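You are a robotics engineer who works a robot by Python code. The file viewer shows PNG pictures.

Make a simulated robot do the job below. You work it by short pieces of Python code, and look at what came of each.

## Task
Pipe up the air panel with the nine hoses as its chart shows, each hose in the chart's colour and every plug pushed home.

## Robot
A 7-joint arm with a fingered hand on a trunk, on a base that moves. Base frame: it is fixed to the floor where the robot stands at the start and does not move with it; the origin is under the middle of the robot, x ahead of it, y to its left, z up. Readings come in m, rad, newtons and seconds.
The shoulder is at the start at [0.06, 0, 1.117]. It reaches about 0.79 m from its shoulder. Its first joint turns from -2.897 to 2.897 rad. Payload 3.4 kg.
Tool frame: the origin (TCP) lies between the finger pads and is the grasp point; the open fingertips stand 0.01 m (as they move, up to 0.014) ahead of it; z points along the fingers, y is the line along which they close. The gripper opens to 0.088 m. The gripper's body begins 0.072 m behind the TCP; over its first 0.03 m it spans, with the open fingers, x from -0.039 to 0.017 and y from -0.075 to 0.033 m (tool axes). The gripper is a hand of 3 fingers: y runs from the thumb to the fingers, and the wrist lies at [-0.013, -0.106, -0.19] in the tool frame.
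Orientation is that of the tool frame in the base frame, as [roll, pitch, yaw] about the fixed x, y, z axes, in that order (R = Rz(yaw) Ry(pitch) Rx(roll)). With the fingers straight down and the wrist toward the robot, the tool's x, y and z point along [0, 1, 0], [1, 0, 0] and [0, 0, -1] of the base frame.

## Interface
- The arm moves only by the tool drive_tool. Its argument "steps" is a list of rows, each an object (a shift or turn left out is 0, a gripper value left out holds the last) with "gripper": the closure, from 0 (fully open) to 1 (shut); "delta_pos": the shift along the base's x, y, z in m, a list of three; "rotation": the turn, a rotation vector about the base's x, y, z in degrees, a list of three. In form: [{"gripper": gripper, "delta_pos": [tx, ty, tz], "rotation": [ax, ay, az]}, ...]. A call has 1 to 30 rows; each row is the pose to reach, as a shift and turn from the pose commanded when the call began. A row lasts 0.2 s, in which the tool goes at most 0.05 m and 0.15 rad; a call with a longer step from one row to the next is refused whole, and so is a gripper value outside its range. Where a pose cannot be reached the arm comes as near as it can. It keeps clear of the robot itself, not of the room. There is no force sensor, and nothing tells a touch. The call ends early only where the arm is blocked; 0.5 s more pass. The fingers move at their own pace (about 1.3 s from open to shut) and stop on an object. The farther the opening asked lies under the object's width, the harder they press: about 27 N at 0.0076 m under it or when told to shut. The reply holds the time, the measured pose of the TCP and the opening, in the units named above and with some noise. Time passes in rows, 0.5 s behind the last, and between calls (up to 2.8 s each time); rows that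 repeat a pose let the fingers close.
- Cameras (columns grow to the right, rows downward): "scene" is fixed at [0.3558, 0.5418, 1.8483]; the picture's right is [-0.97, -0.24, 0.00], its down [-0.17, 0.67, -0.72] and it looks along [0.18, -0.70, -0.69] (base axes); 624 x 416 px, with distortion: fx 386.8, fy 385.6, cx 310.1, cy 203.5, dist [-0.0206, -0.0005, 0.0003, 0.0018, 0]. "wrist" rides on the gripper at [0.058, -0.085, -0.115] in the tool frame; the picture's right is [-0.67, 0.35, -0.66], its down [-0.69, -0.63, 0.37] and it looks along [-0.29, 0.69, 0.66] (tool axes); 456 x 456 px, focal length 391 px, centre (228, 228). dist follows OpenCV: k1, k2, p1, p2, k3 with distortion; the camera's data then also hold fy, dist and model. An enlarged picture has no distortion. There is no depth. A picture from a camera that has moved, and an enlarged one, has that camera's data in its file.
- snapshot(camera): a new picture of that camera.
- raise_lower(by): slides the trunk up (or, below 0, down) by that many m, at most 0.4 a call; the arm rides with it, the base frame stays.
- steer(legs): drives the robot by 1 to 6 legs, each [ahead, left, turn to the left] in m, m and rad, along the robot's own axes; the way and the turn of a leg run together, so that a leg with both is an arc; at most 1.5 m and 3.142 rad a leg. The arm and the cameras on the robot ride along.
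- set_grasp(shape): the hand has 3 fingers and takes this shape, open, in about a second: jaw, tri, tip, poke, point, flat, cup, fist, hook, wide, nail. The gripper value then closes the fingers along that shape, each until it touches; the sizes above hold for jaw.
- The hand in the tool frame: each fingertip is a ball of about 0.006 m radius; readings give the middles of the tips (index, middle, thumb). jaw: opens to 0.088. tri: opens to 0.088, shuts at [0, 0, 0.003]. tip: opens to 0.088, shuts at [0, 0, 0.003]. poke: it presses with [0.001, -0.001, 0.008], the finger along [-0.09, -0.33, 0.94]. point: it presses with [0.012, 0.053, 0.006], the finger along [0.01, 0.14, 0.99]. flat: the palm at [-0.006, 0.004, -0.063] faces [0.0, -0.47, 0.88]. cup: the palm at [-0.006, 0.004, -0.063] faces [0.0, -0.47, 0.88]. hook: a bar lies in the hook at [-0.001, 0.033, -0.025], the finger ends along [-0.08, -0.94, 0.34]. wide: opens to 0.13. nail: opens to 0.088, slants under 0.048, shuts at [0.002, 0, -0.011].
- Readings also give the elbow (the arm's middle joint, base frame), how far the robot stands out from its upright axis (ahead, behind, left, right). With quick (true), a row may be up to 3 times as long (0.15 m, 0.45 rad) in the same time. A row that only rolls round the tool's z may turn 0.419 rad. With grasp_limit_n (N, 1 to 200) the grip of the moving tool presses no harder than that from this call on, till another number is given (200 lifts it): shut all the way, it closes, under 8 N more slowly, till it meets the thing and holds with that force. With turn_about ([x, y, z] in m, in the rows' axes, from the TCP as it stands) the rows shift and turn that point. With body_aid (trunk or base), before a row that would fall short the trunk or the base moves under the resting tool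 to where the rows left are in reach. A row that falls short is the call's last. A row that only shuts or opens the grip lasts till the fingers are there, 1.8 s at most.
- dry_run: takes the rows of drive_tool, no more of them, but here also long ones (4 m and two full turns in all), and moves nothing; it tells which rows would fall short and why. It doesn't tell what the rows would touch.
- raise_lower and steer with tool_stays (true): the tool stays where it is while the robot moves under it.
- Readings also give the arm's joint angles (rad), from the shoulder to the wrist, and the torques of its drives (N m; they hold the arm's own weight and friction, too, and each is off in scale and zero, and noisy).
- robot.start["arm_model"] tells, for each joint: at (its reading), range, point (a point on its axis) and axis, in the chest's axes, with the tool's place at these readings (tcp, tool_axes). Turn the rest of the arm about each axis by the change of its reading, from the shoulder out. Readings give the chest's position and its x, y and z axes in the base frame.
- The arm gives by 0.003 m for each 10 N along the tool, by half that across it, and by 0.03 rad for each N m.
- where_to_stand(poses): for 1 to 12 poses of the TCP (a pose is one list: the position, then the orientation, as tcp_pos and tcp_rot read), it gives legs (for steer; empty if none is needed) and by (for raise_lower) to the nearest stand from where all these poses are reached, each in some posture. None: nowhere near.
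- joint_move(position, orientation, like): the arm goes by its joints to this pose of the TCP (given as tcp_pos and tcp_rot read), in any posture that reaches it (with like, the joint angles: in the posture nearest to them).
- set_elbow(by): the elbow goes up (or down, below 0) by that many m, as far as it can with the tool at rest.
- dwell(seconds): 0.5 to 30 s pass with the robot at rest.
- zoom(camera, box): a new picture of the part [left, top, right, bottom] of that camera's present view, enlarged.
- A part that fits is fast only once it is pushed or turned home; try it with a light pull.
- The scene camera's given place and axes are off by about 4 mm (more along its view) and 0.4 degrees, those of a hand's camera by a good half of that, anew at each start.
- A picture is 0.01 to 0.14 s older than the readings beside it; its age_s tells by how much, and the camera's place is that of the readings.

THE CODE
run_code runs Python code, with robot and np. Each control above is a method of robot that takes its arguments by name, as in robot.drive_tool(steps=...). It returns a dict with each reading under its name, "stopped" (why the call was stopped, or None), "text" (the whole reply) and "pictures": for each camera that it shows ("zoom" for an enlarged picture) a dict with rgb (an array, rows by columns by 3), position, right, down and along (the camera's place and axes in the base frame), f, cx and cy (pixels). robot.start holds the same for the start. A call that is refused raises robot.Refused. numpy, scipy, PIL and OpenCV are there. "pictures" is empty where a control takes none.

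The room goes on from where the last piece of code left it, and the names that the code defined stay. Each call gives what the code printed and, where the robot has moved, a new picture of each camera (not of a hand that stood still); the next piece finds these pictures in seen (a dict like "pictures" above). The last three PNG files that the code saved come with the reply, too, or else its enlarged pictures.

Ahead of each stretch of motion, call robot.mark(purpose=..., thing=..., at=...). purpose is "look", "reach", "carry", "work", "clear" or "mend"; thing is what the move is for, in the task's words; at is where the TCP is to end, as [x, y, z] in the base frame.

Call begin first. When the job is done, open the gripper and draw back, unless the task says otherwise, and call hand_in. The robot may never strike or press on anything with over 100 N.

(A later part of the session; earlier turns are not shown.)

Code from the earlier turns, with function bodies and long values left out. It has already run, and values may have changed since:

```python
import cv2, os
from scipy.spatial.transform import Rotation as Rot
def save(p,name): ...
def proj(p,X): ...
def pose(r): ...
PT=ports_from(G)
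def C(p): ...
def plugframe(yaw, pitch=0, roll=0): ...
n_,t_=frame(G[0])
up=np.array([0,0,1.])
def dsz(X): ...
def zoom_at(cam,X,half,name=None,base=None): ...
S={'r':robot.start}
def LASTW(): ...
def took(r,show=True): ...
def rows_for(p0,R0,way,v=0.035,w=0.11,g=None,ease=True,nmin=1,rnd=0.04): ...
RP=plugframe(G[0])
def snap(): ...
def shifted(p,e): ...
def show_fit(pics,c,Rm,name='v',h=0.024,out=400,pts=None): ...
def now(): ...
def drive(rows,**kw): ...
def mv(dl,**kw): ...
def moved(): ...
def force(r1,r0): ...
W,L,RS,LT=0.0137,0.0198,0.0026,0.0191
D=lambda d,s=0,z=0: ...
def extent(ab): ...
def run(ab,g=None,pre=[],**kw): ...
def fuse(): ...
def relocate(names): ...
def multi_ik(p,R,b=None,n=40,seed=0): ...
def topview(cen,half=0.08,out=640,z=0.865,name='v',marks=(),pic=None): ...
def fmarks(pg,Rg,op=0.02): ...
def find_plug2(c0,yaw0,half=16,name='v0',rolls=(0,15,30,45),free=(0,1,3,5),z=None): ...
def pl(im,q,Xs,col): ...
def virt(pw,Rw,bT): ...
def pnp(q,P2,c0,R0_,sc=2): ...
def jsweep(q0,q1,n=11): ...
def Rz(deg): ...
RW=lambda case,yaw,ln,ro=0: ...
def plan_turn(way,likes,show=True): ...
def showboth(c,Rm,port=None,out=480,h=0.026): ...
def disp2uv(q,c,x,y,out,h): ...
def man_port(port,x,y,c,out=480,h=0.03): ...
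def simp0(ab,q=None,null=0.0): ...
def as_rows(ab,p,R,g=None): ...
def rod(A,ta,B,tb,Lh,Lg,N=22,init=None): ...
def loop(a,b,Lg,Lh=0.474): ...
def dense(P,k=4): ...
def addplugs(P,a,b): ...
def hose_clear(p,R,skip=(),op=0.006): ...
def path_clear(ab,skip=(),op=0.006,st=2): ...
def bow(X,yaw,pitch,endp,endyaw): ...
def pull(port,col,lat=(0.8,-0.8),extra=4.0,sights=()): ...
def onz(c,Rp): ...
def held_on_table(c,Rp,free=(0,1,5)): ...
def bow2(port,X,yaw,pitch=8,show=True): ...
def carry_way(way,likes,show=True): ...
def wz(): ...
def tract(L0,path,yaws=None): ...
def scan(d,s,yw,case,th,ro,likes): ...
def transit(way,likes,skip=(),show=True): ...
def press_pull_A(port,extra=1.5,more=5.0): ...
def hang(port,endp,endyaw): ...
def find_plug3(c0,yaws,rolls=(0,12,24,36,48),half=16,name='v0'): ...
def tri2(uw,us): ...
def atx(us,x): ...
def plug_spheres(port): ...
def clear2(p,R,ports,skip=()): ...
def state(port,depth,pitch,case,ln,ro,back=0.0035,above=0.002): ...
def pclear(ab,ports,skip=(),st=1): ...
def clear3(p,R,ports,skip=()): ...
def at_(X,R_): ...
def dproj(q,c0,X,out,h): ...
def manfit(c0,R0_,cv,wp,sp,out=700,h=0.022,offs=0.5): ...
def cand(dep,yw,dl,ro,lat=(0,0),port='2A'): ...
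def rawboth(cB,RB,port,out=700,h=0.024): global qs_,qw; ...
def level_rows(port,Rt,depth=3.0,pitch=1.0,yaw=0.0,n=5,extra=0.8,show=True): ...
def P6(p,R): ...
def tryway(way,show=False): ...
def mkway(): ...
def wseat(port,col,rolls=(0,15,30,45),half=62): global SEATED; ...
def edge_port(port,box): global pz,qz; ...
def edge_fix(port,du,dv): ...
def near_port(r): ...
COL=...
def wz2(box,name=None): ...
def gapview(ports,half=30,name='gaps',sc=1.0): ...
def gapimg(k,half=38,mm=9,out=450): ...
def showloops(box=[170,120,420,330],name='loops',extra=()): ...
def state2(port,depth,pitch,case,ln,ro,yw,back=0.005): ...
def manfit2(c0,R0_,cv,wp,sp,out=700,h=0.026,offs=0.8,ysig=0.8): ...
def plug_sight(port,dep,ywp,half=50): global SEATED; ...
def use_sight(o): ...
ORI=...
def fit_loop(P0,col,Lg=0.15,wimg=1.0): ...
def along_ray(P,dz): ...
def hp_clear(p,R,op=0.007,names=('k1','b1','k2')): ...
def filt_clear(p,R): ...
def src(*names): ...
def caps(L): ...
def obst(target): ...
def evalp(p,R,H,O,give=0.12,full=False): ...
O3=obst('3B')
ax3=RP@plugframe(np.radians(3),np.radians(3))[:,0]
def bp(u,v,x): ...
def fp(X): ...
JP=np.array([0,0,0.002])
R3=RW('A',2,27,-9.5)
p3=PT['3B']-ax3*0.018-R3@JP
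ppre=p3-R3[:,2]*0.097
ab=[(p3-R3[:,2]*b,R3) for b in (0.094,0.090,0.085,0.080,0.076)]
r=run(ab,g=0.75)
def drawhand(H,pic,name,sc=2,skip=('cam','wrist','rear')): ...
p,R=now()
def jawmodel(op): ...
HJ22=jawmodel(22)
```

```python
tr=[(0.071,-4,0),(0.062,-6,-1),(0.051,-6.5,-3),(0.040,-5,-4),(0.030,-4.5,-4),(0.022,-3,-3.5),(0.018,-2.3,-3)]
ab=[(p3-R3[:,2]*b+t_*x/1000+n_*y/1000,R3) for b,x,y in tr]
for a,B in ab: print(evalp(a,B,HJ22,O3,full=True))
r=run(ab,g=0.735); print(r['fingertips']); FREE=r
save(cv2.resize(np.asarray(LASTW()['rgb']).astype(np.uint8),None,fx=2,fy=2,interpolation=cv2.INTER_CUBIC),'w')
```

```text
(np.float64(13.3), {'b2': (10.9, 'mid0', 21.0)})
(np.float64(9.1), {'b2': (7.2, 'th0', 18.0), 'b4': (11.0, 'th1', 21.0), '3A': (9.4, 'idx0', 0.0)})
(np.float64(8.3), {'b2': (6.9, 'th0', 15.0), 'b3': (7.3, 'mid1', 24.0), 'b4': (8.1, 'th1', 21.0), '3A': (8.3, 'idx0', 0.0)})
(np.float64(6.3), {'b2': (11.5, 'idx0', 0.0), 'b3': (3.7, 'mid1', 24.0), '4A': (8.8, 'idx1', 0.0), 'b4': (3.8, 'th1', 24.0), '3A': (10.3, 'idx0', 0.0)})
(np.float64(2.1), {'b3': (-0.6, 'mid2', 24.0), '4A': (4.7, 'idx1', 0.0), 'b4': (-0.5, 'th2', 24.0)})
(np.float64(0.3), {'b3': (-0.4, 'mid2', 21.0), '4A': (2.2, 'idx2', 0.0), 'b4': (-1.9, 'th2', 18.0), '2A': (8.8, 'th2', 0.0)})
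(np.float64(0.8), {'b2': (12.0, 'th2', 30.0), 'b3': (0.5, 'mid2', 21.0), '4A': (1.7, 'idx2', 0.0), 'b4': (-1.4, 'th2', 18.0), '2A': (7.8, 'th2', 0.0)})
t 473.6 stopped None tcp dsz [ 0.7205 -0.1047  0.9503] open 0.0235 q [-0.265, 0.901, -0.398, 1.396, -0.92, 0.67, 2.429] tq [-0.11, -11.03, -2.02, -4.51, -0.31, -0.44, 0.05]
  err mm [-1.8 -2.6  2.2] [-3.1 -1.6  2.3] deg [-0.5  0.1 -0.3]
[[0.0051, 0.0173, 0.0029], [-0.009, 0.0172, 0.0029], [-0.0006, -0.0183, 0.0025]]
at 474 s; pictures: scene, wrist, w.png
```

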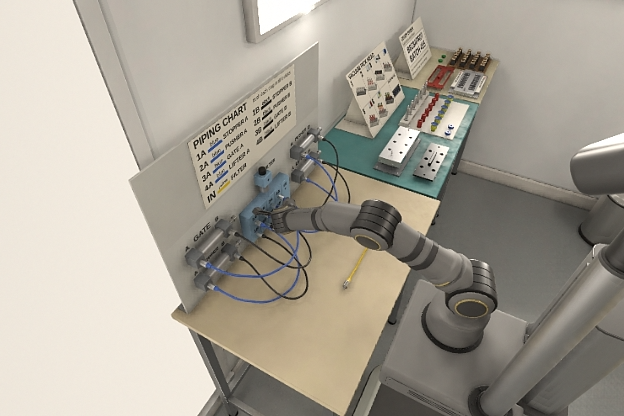

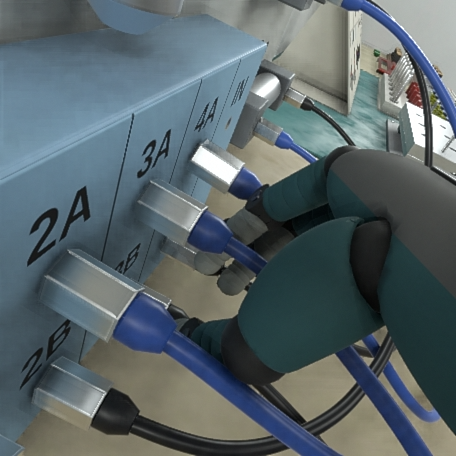

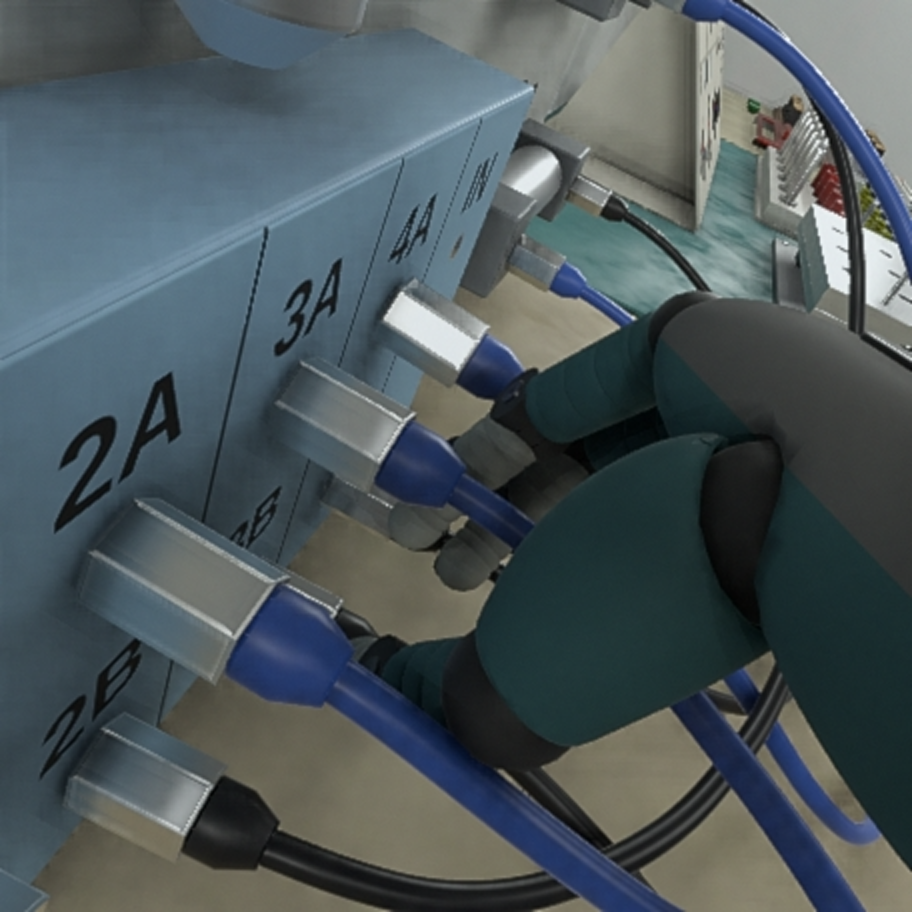

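```python
o1=plug_sight('3A',8.6,ORI['3A']); o2=plug_sight('2B',8.9,ORI['2B'],half=60); o3=plug_sight('4A',8.55,ORI['4A'],half=45)
use_sight([o1,o2,o3]); p,R=now(); print('to go',np.round(dsz(p3-p)*1000,1),np.round(dsz(p3-pose(S['r'])[0])*1000,1),np.round(np.degrees(dsz(Rot.from_matrix(R3@R.T).as_rotvec())),1))
```

```text
3A offset s,z [1.6 1.4] 0.37
2B offset s,z [-1.   0.6] 0.32
4A offset s,z [2.4 0.1] 0.3
stand shift [-0.8  1.3  1. ] [ 0.9  1.1 -2.   0.8  1.5 -2.3 -0.6  2.1  1.4 -0.2 -0.3 -0.2  0.8  0.3  1.2]
to go [ 13.8   1.2 -19. ] [ 14.4   1.6 -18.1] [ 0.5 -0.1  0.3]
at 474 s; pictures: w_3A.png, w_2B.png, w_4A.png
```

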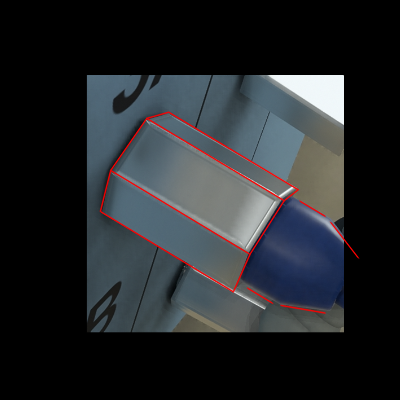

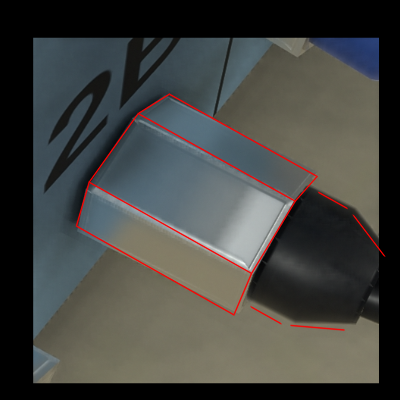

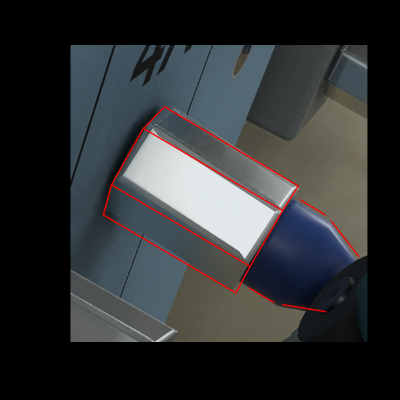

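```python
r=mv([(3,0.4,-5),(8,0.9,-12),(12.5,1.3,-16.5),(14,1.4,-17.7)]); moved(); print(force(r,FREE)); print(r['fingertips'])
p,R=now(); print('to go',np.round(dsz(p3-p)*1000,1),np.round(dsz(p3-pose(S['r'])[0])*1000,1))
save(cv2.resize(np.asarray(LASTW()['rgb']).astype(np.uint8),None,fx=2,fy=2,interpolation=cv2.INTER_CUBIC),'w')
pz_=zoom_at('wrist',PT['3B']-n_*0.014,75); q=C(shifted(pz_,S['e'])); Rm=RP@plugframe(*np.radians([4.3,4.6,31])); show_fit([q],PT['3B']+Rm[:,0]*(0.008-LT),Rm,h=0.03,out=700,pts=p+np.array(S['r']['fingertips'])@R.T)
```

```text
t 475.1 stopped None tcp dsz [ 0.7379 -0.1042  0.93  ] open 0.0225 q [-0.232, 1.0, -0.375, 1.276, -0.894, 0.684, 2.412] tq [-0.16, -13.81, -2.01, -4.24, -0.38, 0.05, 0.0]
moved fk [ 17.2   1.9 -19.5] tcp [ 17.4   0.5 -20.3]
[-4.7  1.6  4.2]
[[0.0051, 0.0173, 0.0029], [-0.009, 0.0172, 0.0029], [0.0007, -0.0174, 0.0034]]
to go [-5.2  0.8  2.4] [-3.   1.1  2.2]
at 475 s; pictures: scene, wrist, w.png, v.png
```

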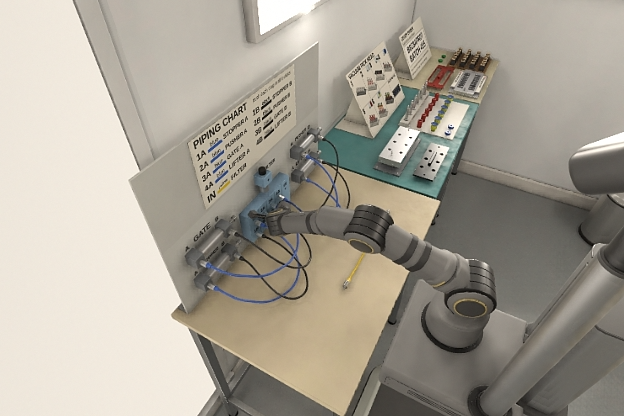

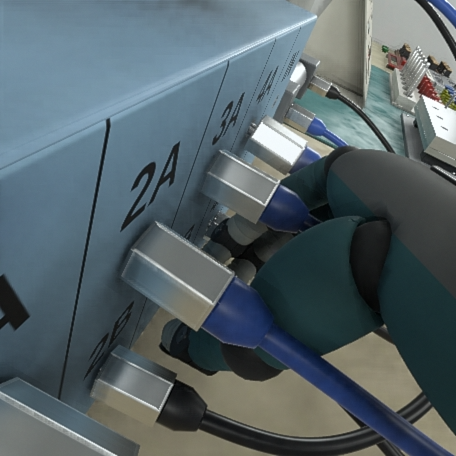

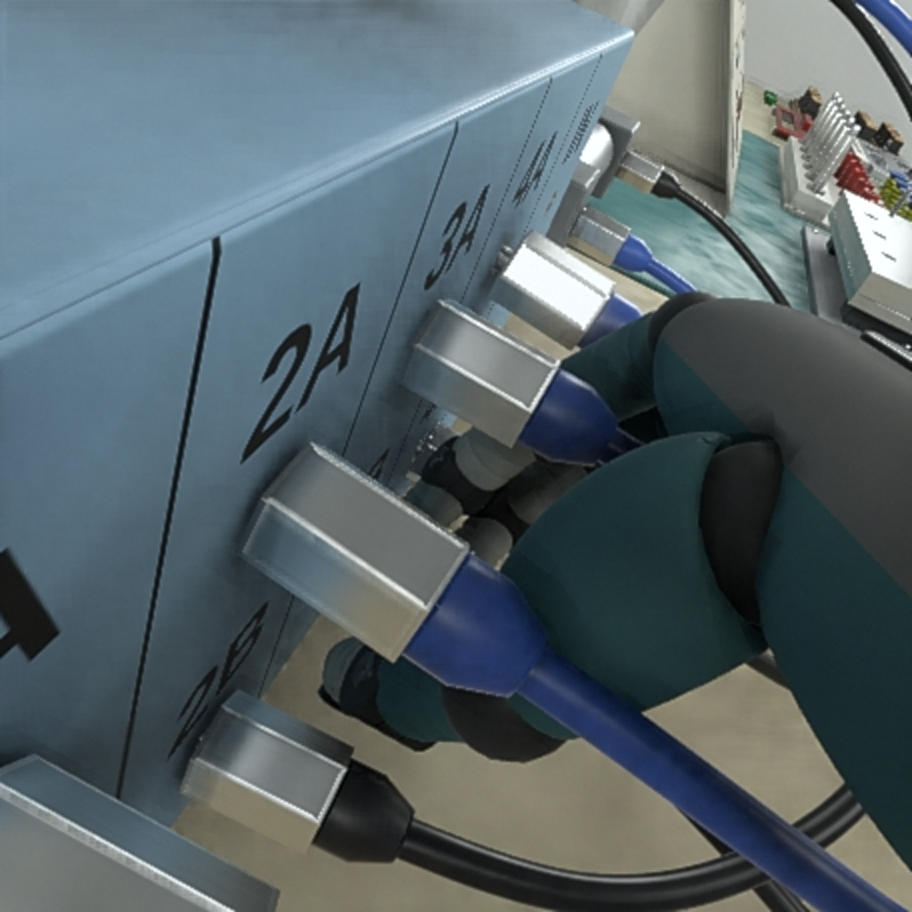

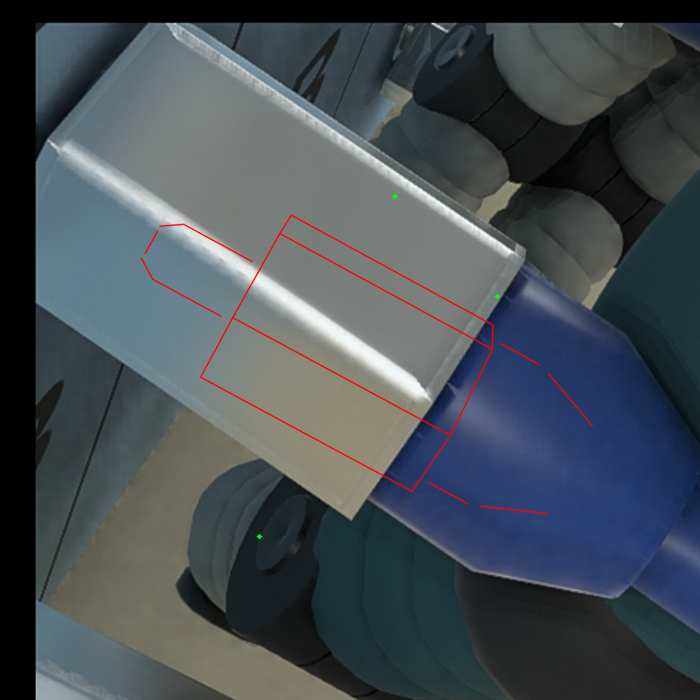

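```python
fuse(); print(np.round(dsz(C(LASTW())['position']),4))
ims=[gapimg(k,half=h,mm=12,out=480) for k,h in (('4A',30),('3A',44),('2A',75),('2B',50))]
save(np.vstack([np.hstack(ims[:2]),np.hstack(ims[2:])]),'g')
pz_=robot.zoom(camera='wrist',box=[190,90,360,260])['pictures']['zoom']; save(cv2.resize(np.asarray(pz_['rgb']).astype(np.uint8),None,fx=2,fy=2,interpolation=cv2.INTER_CUBIC),'z')
p,R=now(); print(evalp(p,R,HJ22,O3,full=True))
ps=zoom_at('scene',PT['4A']-n_*0.02,24); save(cv2.resize(np.asarray(ps['rgb']).astype(np.uint8),None,fx=2,fy=2,interpolation=cv2.INTER_CUBIC),'zs')
```

```text
[0.7338 0.0016 1.0421]
(np.float64(2.2), {'block': (2.2, 'idx0'), 'b2': (1.5, 'palmB', 27.0), 'b3': (3.6, 'mid2', 15.0), '4A': (2.3, 'idx2', 0.0), '4B': (4.2, 'mid1', 0.0), 'k3': (9.4, 'mid1', 0.0), '2B': (6.2, 'th1', 0.0), 'b4': (2.8, 'th2', 12.0), '3A': (7.5, 'palmA', 0.0), '2A': (6.0, 'th2', 0.0)})
at 475 s; pictures: g.png, z.png, zs.png
```

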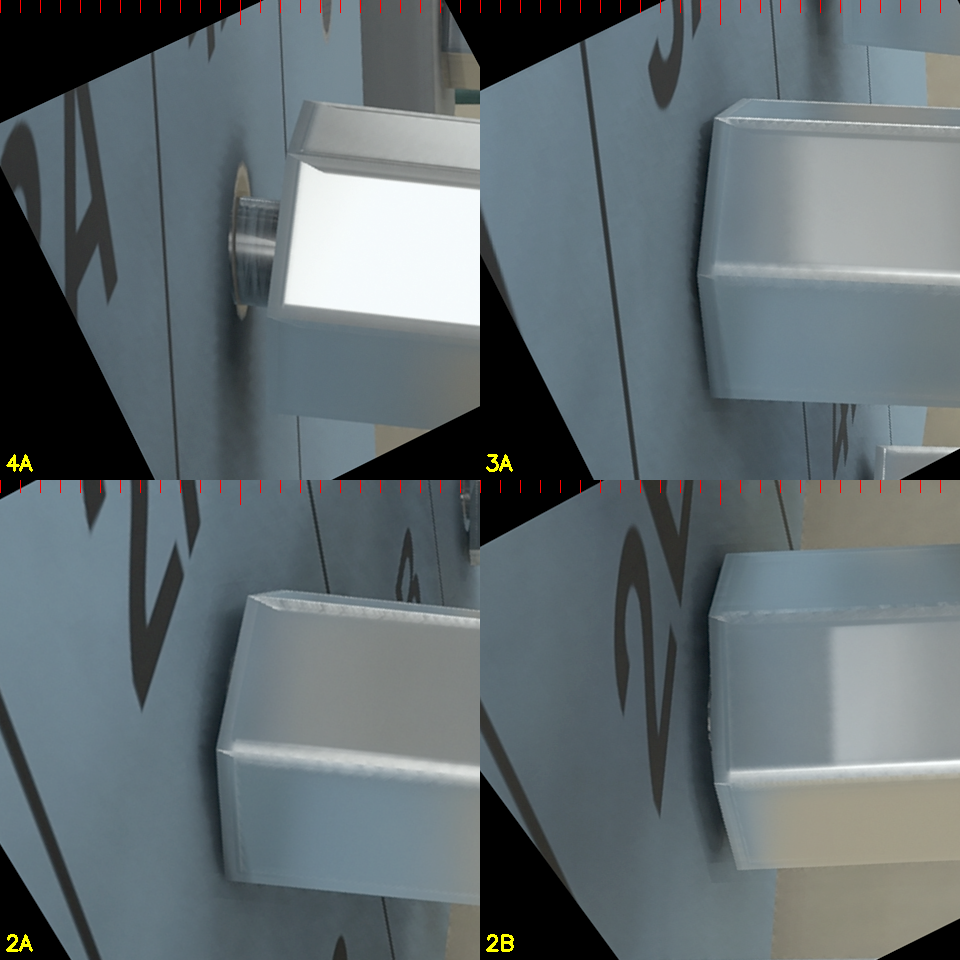

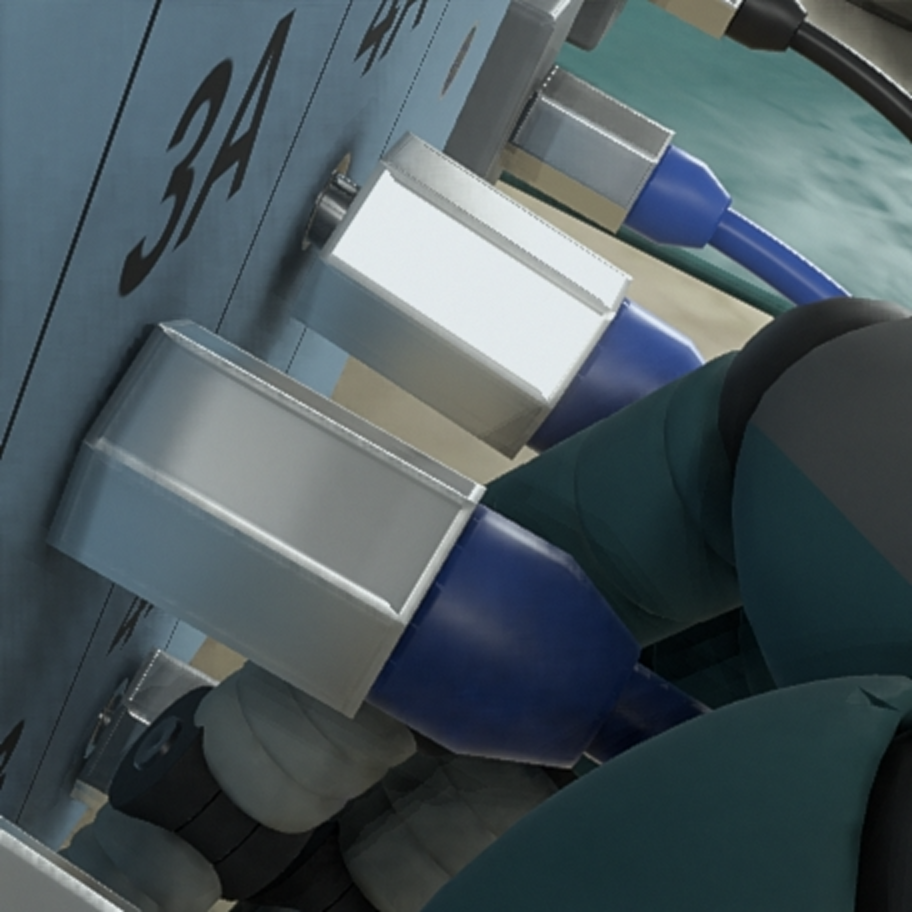

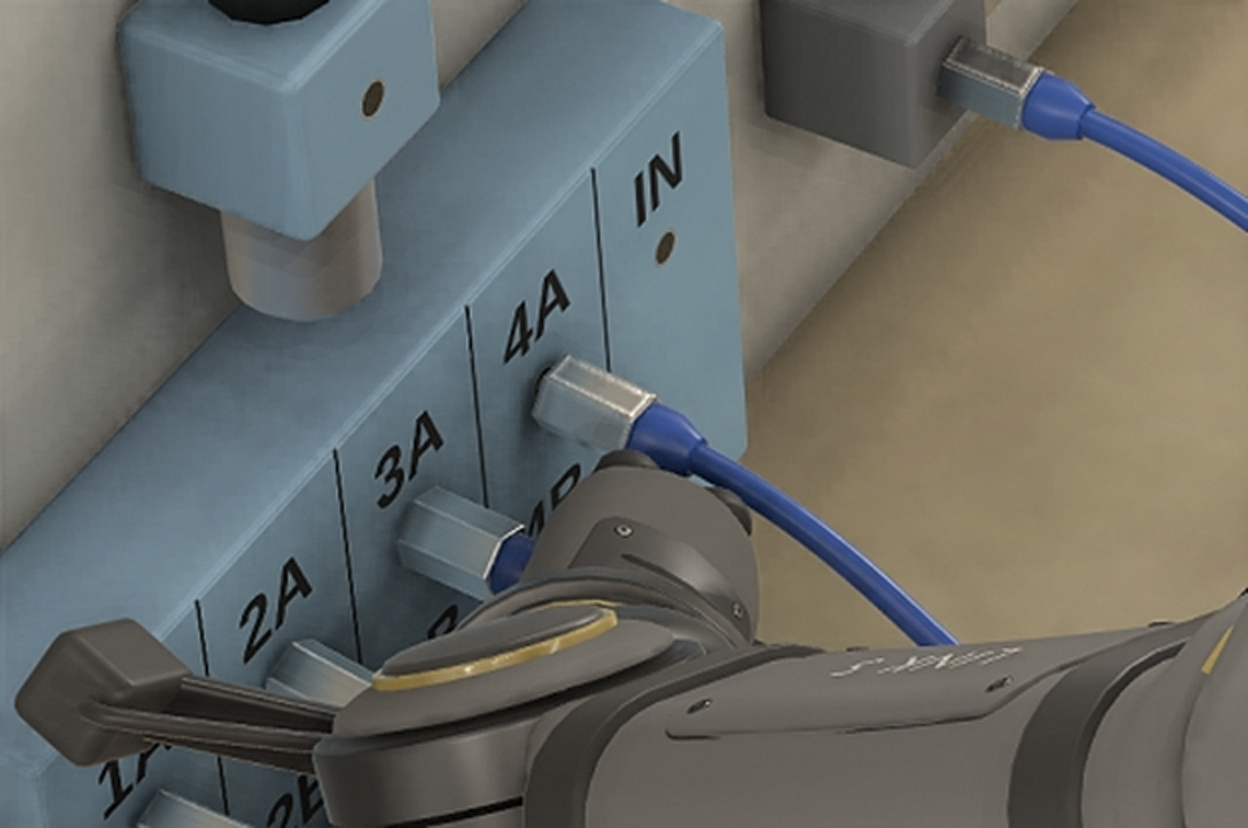

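```python
ims=[gapimg(k,half=h,mm=10,out=600) for k,h in (('4B',24),('LIA',16))]
save(np.hstack(ims),'g')
p,R=now(); print(np.round(dsz(p),4)); tips=p+np.array(S['r']['fingertips'])@R.T; print(np.round([dsz(a-PT['3B'])*1000 for a in tips],1))
print(np.round([dsz(a-PT['3B'])*1000 for a in pose(S['r'])[0]+np.array(S['r']['fingertips'])@pose(S['r'])[1].T],1))
```

```text
[ 0.739  -0.104   0.9299]
[[ -8.4 -18.5   1.2]
 [-20.9 -19.9  -5.1]
 [-13.1  15.2  -7.1]]
[[ -9.4 -18.7   1.2]
 [-22.  -20.   -5.1]
 [-14.2  15.   -7. ]]
at 475 s; pictures: g.png
```

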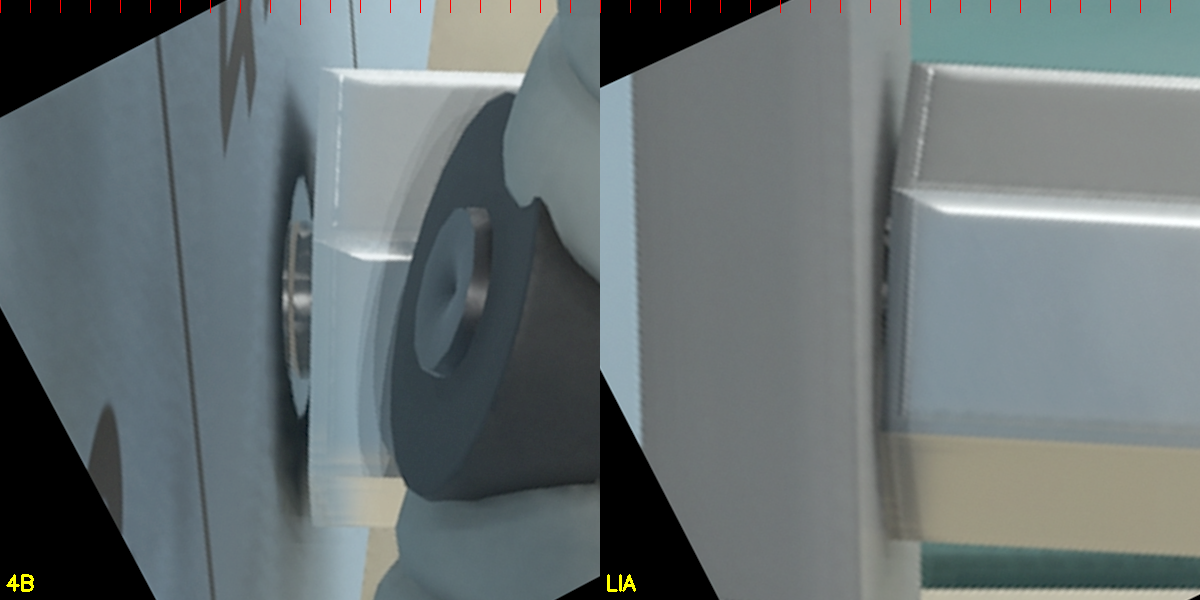

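```python
r=mv([(-2.5,0.3,2.5),(-4.2,0.6,4.2)]); moved(); fuse(); FREE=r
p,R=now(); tips=p+np.array(S['r']['fingertips'])@R.T; print(np.round([dsz(a-PT['3B'])*1000 for a in tips],1))
pz_=zoom_at('wrist',PT['3B']-n_*0.014,75); q=C(shifted(pz_,S['e'])); show_fit([q],PT['3B']+Rm[:,0]*(0.008-LT),Rm,h=0.03,out=600,pts=tips)
```

```text
t 476.2 stopped None tcp dsz [ 0.734  -0.1032  0.9342] open 0.0226 q [-0.243, 0.974, -0.382, 1.309, -0.897, 0.681, 2.416] tq [-0.36, -13.52, -2.49, -4.22, -0.44, 0.07, 0.03]
moved fk [-4.9  0.7  4.8] tcp [-4.   0.9  4.2]
[[-13.2 -17.5   6. ]
 [-25.8 -18.9  -0.3]
 [-18.6  18.2  -3.6]]
at 476 s; pictures: scene, wrist, v.png
```

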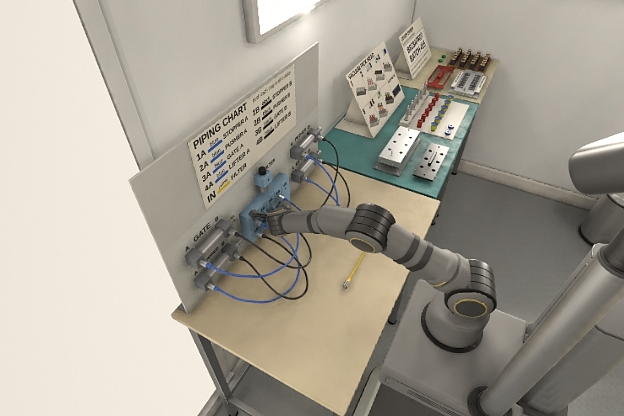

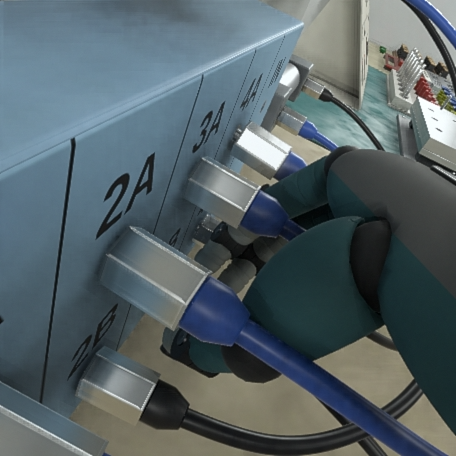

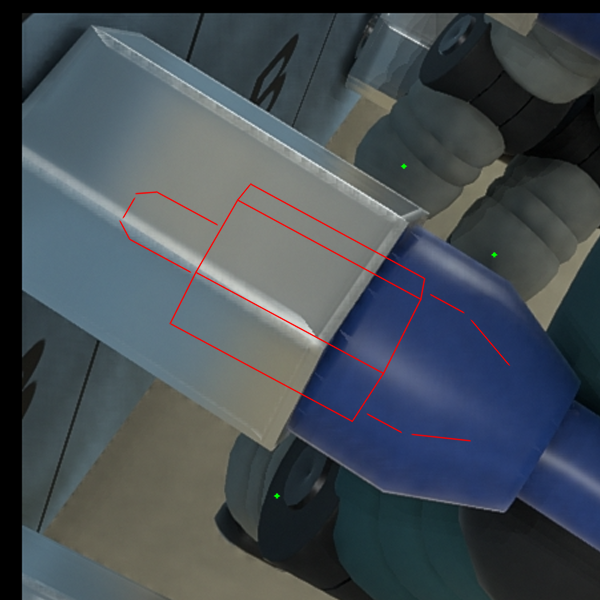

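```python
robot.mark(purpose='work',thing='black hose, plug 3B',at=[float(a) for a in now()[0]+D(2,0,-1)])
r=drive([{'delta_pos':D(0.8,-0.6,-1.8)},{'delta_pos':D(0.8,-0.6,-1.8),'gripper':1.0}],grasp_limit_n=22); moved(); fuse(); print(force(r,FREE),r['fingertips'])
p,R=now(); tips=p+np.array(S['r']['fingertips'])@R.T; print(np.round([dsz(a-PT['3B'])*1000 for a in tips],1))
pz_=zoom_at('wrist',PT['3B']-n_*0.014,75); q=C(shifted(pz_,S['e'])); show_fit([q],PT['3B']+Rm[:,0]*(0.008-LT),Rm,h=0.03,out=600,pts=tips)
```

```text
t 477.7 stopped None tcp dsz [ 0.7343 -0.1036  0.9338] open 0.0072 q [-0.243, 0.981, -0.382, 1.3, -0.897, 0.681, 2.417] tq [-0.03, -12.03, -2.31, -3.97, -0.3, 0.23, -0.05]
moved fk [ 2.   0.8 -0.7] tcp [ 0.3 -0.3 -0.4]
[-0.1 -0.5 -1.5] [[0.0059, 0.0097, 0.0028], [-0.0096, 0.0102, 0.0019], [-0.0004, -0.0102, 0.0016]]
[[-12.1 -10.    3.6]
 [-26.2 -11.9  -2.4]
 [-18.8   9.1  -1.5]]
at 478 s; pictures: scene, wrist, v.png
```

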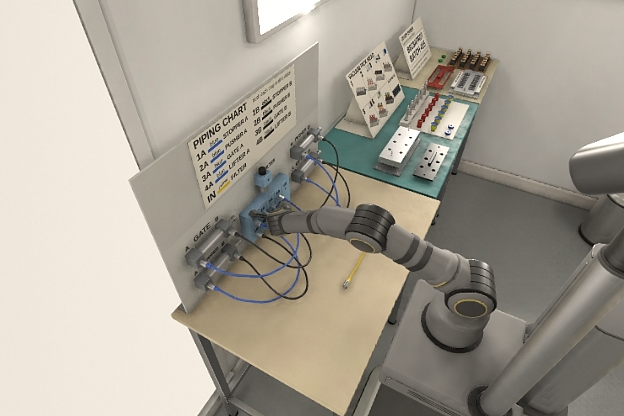

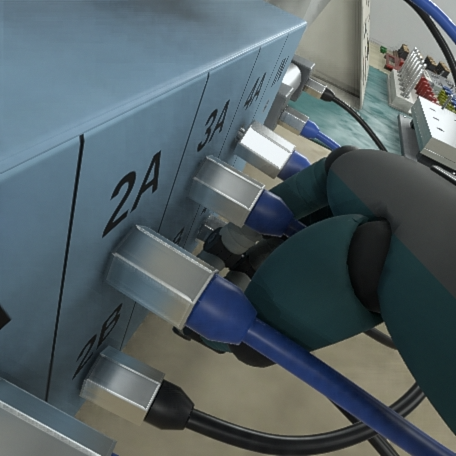

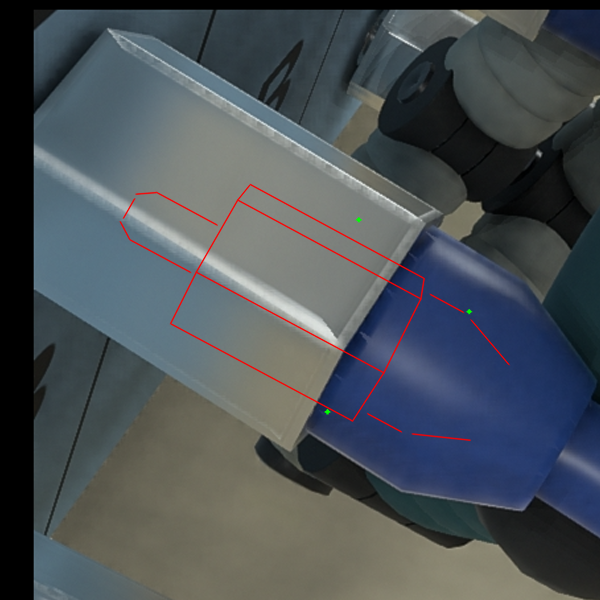

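```python
R0_=r
r=mv([(3,0.3,0.4),(6,0.7,0.9),(8.5,1.0,1.3)]); moved(); fuse(); print(force(r,FREE),force(r,R0_),r['fingertips'])
p,R=now(); tips=p+np.array(S['r']['fingertips'])@R.T; print(np.round([dsz(a-PT['3B'])*1000 for a in tips],1))
pz_=zoom_at('wrist',PT['3B']-n_*0.014,75); q=C(shifted(pz_,S['e'])); show_fit([q],PT['3B']+Rm[:,0]*(0.008-LT),Rm,h=0.03,out=600,pts=tips)
```

```text
t 478.8 stopped None tcp dsz [ 0.739  -0.1044  0.936 ] open 0.0072 q [-0.229, 0.998, -0.37, 1.258, -0.881, 0.703, 2.391] tq [-1.43, -13.99, -1.38, -6.89, -0.73, -1.62, 0.13]
moved fk [ 4.4 -1.9  1. ] tcp [ 4.8 -0.8  2.2]
[10.6 -0.2 -2.8] [10.6  0.2 -1.3] [[0.0063, 0.0076, 0.0026], [-0.0087, 0.0117, 0.003], [-0.0034, -0.0086, 0.002]]
[[ -7.8  -8.9   6.4]
 [-20.9 -14.5   0.2]
 [-17.1   6.2  -0.1]]
at 479 s; pictures: scene, wrist, v.png
```

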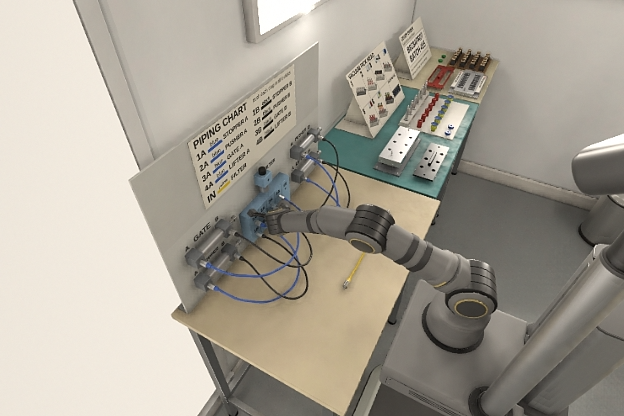

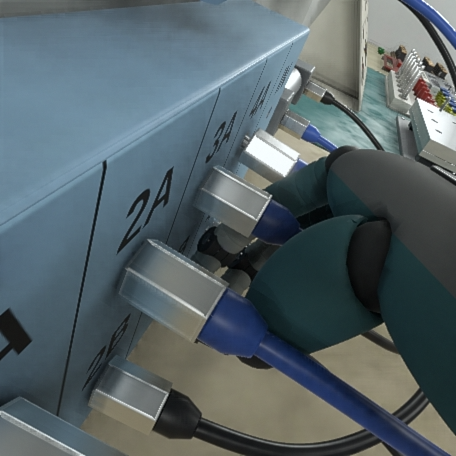

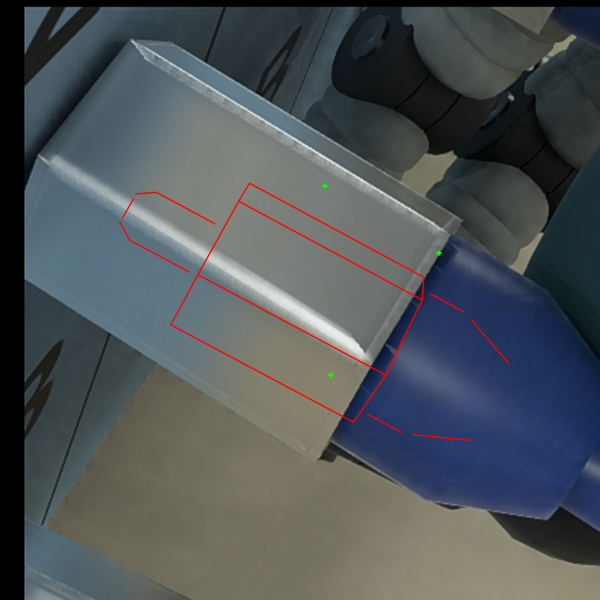

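```python
def tipsrel(port):
    p,R=now(); t1=p+np.array(S['r']['fingertips'])@R.T; print(np.round([dsz(a-PT[port])*1000 for a in t1],1).tolist()); return t1
r=mv([(0.8,1.6,-0.3),(1.6,3.2,-0.6)]); moved(); fuse(); print(force(r,FREE),r['fingertips']); tips=tipsrel('3B')
pz_=zoom_at('wrist',PT['3B']-n_*0.014,75); q=C(shifted(pz_,S['e'])); show_fit([q],PT['3B']+Rm[:,0]*(0.008-LT),Rm,h=0.03,out=600,pts=tips)
```

```text
t 479.9 stopped None tcp dsz [ 0.7418 -0.1018  0.9366] open 0.0079 q [-0.234, 1.002, -0.37, 1.25, -0.88, 0.71, 2.393] tq [-1.99, -11.23, 0.23, -5.09, -0.09, -1.25, -0.02]
moved fk [2.  4.1 0.7] tcp [2.7 2.6 0.6]
[ 6.7  1.8 -5.8] [[0.0016, 0.0075, 0.0012], [-0.0087, 0.0117, 0.003], [-0.0003, -0.0087, 0.0015]]
[[-10.1, -6.1, 6.4], [-18.3, -11.5, 0.9], [-12.1, 9.6, 2.5]]
at 480 s; pictures: scene, wrist, v.png
```

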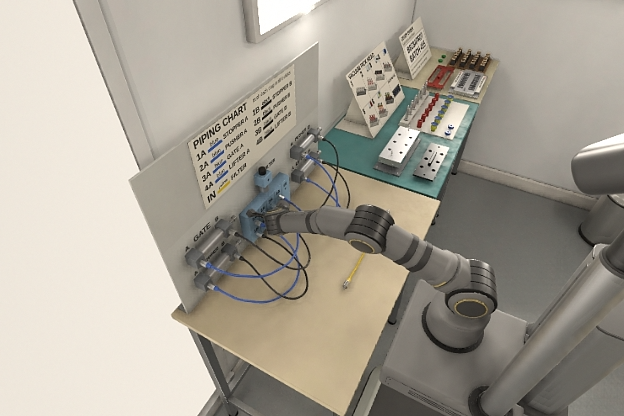

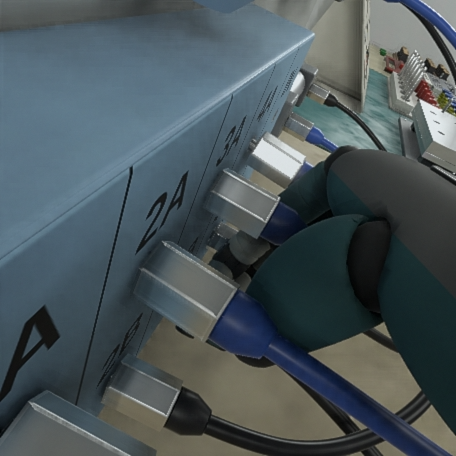

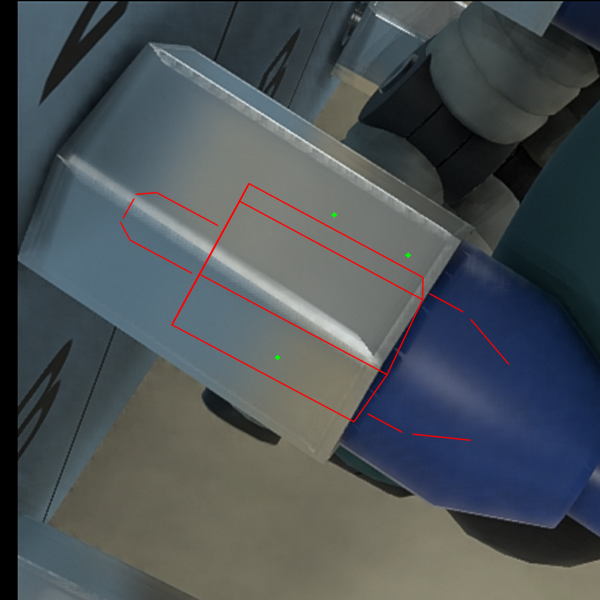

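```python
def los(p,R,port,skip=()):
    c=dsz(p+R@np.array([0.058,-0.085,-0.115])); T=dsz(PT[port])-[0.0005,0,0]; Ls=c+(T-c)*np.linspace(0,1,120)[:,None]; o=[]
    for k in PT:
        if k==port or k in('IN','FIL'): continue
        a,b=plug_spheres(k); o.append((round((np.linalg.norm(Ls[:,None]-a[None],axis=2)-b*0.92).min()*1000,1),k))
    return (float(min(o)[0]),min(o)[1],round(float(c[0]),3))
HJ7=jawmodel(8); HJ18=jawmodel(18)
for ln in (10,16,22):
    for ro in (-17,-13,-9,-5,-1):
        R=RW('A',0,ln,ro); p=PT['3B']-ax3*0.032-R@JP; e=evalp(p,R,HJ7,O3,full=True)
        print(ln,ro,los(p,R,'3B'),e[0],{k:v[:2] for k,v in e[1].items() if v[0]<7})
```

```text
10 -17 (6.7, '2A', 0.759) -3.6 {'block': (2.8, 'cam'), 'gate': (1.3, 'cam'), 'k2': (3.1, 'mid0'), 'b4': (-5.0, 'th2'), '2A': (0.6, 'th2')}
10 -13 (2.3, '2A', 0.759) 0.1 {'k2': (3.1, 'mid0'), 'b4': (-1.3, 'th2'), '2A': (2.9, 'th2')}
10 -9 (-1.6, '2A', 0.759) 3.4 {'k2': (3.0, 'mid0'), 'b3': (6.4, 'mid2'), '4A': (6.7, 'idx2'), 'b4': (2.1, 'th2'), '2A': (5.3, 'th2')}
10 -5 (-2.6, '2A', 0.759) 3.5 {'k2': (2.9, 'mid0'), 'b3': (2.9, 'mid2'), '4A': (3.5, 'idx2'), 'b4': (5.4, 'th2')}
10 -1 (0.6, '2A', 0.759) 0.0 {'b2': (3.8, 'th2'), 'k2': (2.8, 'mid0'), 'b3': (-0.6, 'mid2'), '4A': (0.0, 'idx2')}
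16 -17 (5.3, '2A', 0.745) -2.6 {'gate': (2.1, 'cam'), 'k2': (3.4, 'mid0'), 'b4': (-4.7, 'th2'), '2A': (6.0, 'th2')}
16 -13 (0.5, '2A', 0.745) 0.9 {'k2': (3.3, 'mid0'), 'b4': (-1.3, 'th2')}
16 -9 (-4.1, '2A', 0.745) 4.1 {'k2': (3.2, 'mid0'), 'b3': (5.8, 'mid2'), 'b4': (2.2, 'th2')}
16 -5 (-4.3, '2A', 0.745) 4.5 {'b2': (5.9, 'th2'), 'k2': (3.1, 'mid0'), 'b3': (2.3, 'mid2'), '4A': (5.5, 'idx2'), 'b4': (5.4, 'th2')}
16 -1 (0.4, '2A', 0.745) 0.9 {'b2': (2.8, 'th2'), 'k2': (3.0, 'mid0'), 'b3': (-1.3, 'mid2'), '4A': (2.8, 'idx2')}
22 -17 (4.6, '2A', 0.732) -1.9 {'b2': (6.8, 'palmB'), 'k2': (3.7, 'mid0'), 'b4': (-5.0, 'th2')}
22 -13 (-0.1, '2A', 0.732) 1.6 {'k2': (3.6, 'mid0'), 'b4': (-1.3, 'th2')}
22 -9 (-4.6, '2A', 0.732) 4.9 {'b2': (6.4, 'th2'), 'k2': (3.5, 'mid0'), 'b3': (4.8, 'mid2'), 'b4': (2.1, 'th2')}
22 -5 (-3.7, '2A', 0.732) 4.7 {'b2': (3.4, 'th2'), 'k2': (3.4, 'mid0'), 'b3': (1.5, 'mid2'), 'b4': (5.3, 'th2')}
22 -1 (1.0, '2A', 0.732) 1.3 {'b2': (0.7, 'th2'), 'k2': (3.4, 'mid0'), 'b3': (-2.0, 'mid2'), '4A': (6.8, 'idx2')}
at 480 s; pictures: none, as the robot has not moved
```

```python
robot.mark(purpose='mend',thing='black hose, plug 3B',at=[float(a) for a in PT['3B']-ax3*0.032])
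r=drive([{'delta_pos':D(-4,-1.5,0)},{'delta_pos':D(-5,-1.8,0),'gripper':0.79}]); moved(); fuse(); print(force(r,FREE),r['fingertips']); tips=tipsrel('3B')
R4=RW('A',1,17,-11); p4=PT['3B']-ax3*0.0325-R4@JP+up*0.0003
p,R=now(); rows,ab=rows_for(p,R,[(p4,R4)],v=0.008,w=0.06)
for a,B in ab: print(evalp(a,B,HJ18,O3,full=True))
print(np.round(dsz(p4-p)*1000,1)); simp0(ab)
```

```text
t 481.1 stopped None tcp dsz [ 0.7399 -0.1014  0.9354] open 0.0163 q [-0.218, 0.981, -0.342, 1.278, -0.922, 0.709, 2.416] tq [-0.49, -11.77, -0.96, -3.99, -0.08, 0.13, -0.13]
moved fk [-3.7 -0.8  0. ] tcp [-1.9  0.4 -1.2]
[-0.5  1.  -2.2] [[0.0014, 0.0116, 0.0022], [-0.0092, 0.0155, 0.0041], [-0.0019, -0.0116, 0.0026]]
[[-11.6, -9.8, 4.1], [-20.1, -15.0, -1.6], [-15.1, 12.6, -1.6]]
(np.float64(0.5), {'block': (3.9, 'idx0'), 'b2': (6.1, 'palmB', 24.0), 'b3': (6.5, 'mid2', 15.0), '4A': (5.0, 'idx2', 0.0), '4B': (10.9, 'mid1', 0.0), '2B': (7.0, 'th1', 0.0), 'b4': (-0.7, 'th2', 12.0), '3A': (11.0, 'palmA', 0.0), '2A': (2.3, 'th2', 0.0)})
(np.float64(0.9), {'block': (8.6, 'idx0'), 'b2': (7.5, 'palmB', 24.0), 'b3': (6.2, 'mid2', 18.0), '4A': (5.4, 'idx2', 0.0), '4B': (11.3, 'mid1', 0.0), '2B': (8.1, 'th1', 0.0), 'b4': (-0.6, 'th2', 12.0), '2A': (3.9, 'th2', 0.0)})
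(np.float64(1.3), {'block': (14.0, 'idx0'), 'gate': (14.8, 'cam'), 'b2': (9.0, 'palmB', 27.0), 'k2': (10.1, 'mid0', 11.0), 'b3': (5.6, 'mid2', 21.0), '4A': (6.3, 'idx2', 0.0), '2B': (9.6, 'th1', 0.0), 'b4': (-0.5, 'th2', 15.0), '2A': (6.1, 'th2', 0.0)})
(np.float64(1.8), {'gate': (14.3, 'cam'), 'b2': (10.1, 'palmB', 30.0), 'k2': (8.5, 'mid0', 11.0), 'k4': (11.8, 'th1', 6.0), 'b3': (5.0, 'mid2', 24.0), '4A': (7.1, 'idx2', 0.0), '2B': (11.1, 'th1', 0.0), 'b4': (-0.4, 'th2', 18.0), '2A': (8.2, 'th2', 0.0)})
(np.float64(2.0), {'gate': (14.2, 'cam'), 'b2': (10.1, 'th2', 27.0), 'k2': (8.2, 'mid0', 11.0), 'k4': (11.7, 'th1', 9.0), 'b3': (4.8, 'mid2', 24.0), '4A': (7.5, 'idx2', 0.0), 'b4': (-0.2, 'th2', 21.0), '2A': (9.2, 'th2', 0.0)})
[-18.8  -3.1  -3. ]
sim end [-0.17  0.99 -0.25  1.2  -0.86  0.89  2.22] err 0.0001 elbow [0.375 0.056 1.232] min|J6| 0.73 margin [2.65 1.07 2.24 1.17 1.94 1.12 0.61]
at 481 s; pictures: scene, wrist
```

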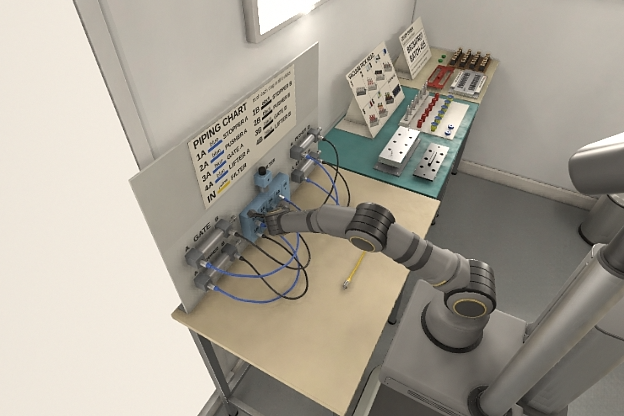

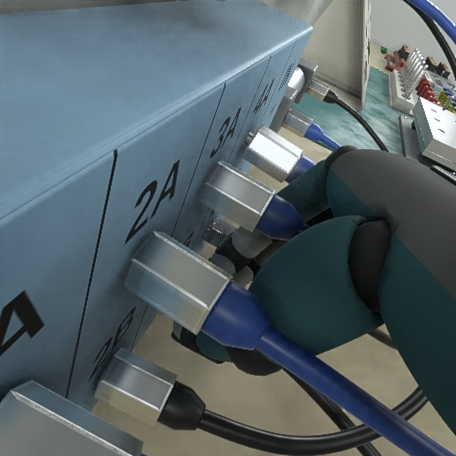

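```python
p,R=now(); rows,ab=rows_for(p,R,[(p4+t_*0.0005,R4)],v=0.008,w=0.06)
r=run(ab,g=0.765,pre=[{'delta_pos':D(-0.5,-0.7,0),'gripper':0.765}]); fuse(); FREE=r; print(r['fingertips']); tips=tipsrel('3B')
pz_=zoom_at('wrist',PT['3B']-n_*0.018,85); q=C(shifted(pz_,S['e'])); show_fit([q],PT['3B']+Rm[:,0]*(0.008-LT),Rm,h=0.034,out=700,pts=tips)
```

```text
t 482.9 stopped None tcp dsz [ 0.7211 -0.1034  0.9306] open 0.0217 q [-0.171, 1.004, -0.269, 1.185, -0.834, 0.888, 2.206] tq [-0.22, -12.89, -1.07, -4.67, -0.32, 0.17, -0.07]
  err mm [ 0.4  1.5 -1.8] [ 0.3 -0.1 -1.3] deg [0.2 0.1 0. ]
[[0.0047, 0.0164, 0.0036], [-0.0092, 0.0167, 0.0041], [-0.0003, -0.0168, 0.0025]]
[[-26.8, -16.6, -0.0], [-39.9, -18.0, -4.4], [-32.5, 15.9, -6.6]]
at 483 s; pictures: scene, wrist, v.png
```

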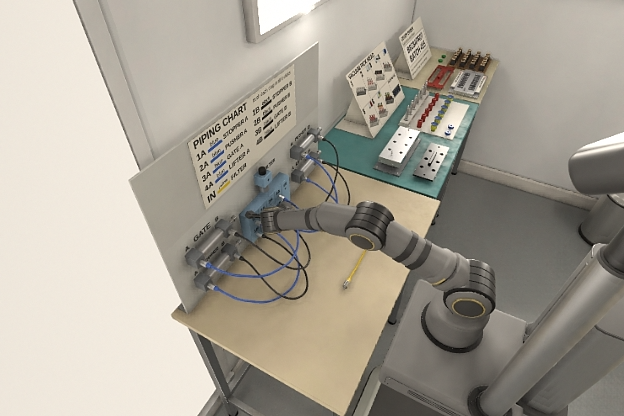

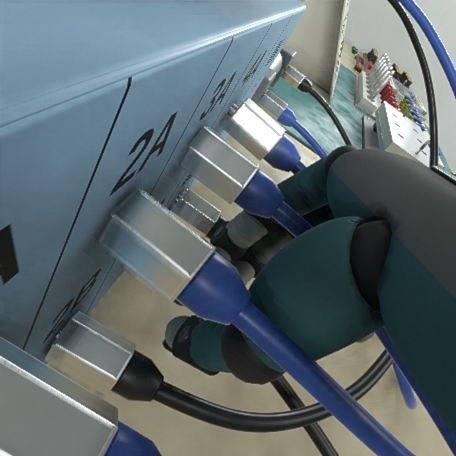

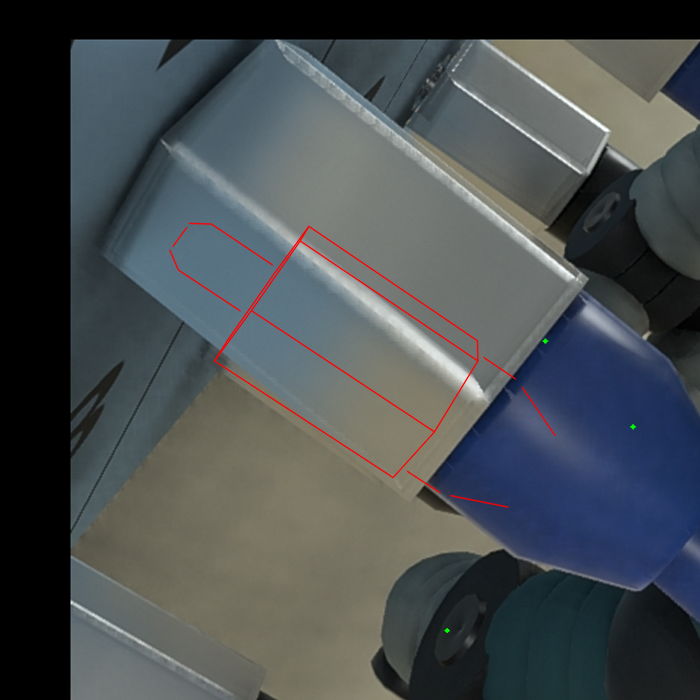

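```python
robot.mark(purpose='work',thing='black hose, plug 3B',at=[float(a) for a in now()[0]+D(3,0,2)])
r=drive([{'delta_pos':D(-2,-0.5,1.2)},{'delta_pos':D(-2,-0.5,1.2),'gripper':0.955}],grasp_limit_n=27); moved(); fuse(); print(force(r,FREE),r['fingertips']); tips=tipsrel('3B'); R0_=r
```

```text
t 484.2 stopped None tcp dsz [ 0.7181 -0.1038  0.932 ] open 0.0069 q [-0.176, 0.993, -0.272, 1.203, -0.84, 0.887, 2.211] tq [-0.75, -13.85, -1.24, -4.9, -0.42, -0.15, 0.01]
moved fk [-3.  -1.4  1.3] tcp [-3.  -0.4  1.4]
[1.1 0.3 0.5] [[0.0059, 0.0093, 0.0024], [-0.0089, 0.0072, 0.0015], [0.0002, -0.0091, 0.0016]]
[[-28.6, -10.0, 2.3], [-43.1, -8.8, -1.6], [-34.6, 7.8, -2.1]]
at 484 s; pictures: scene, wrist
```

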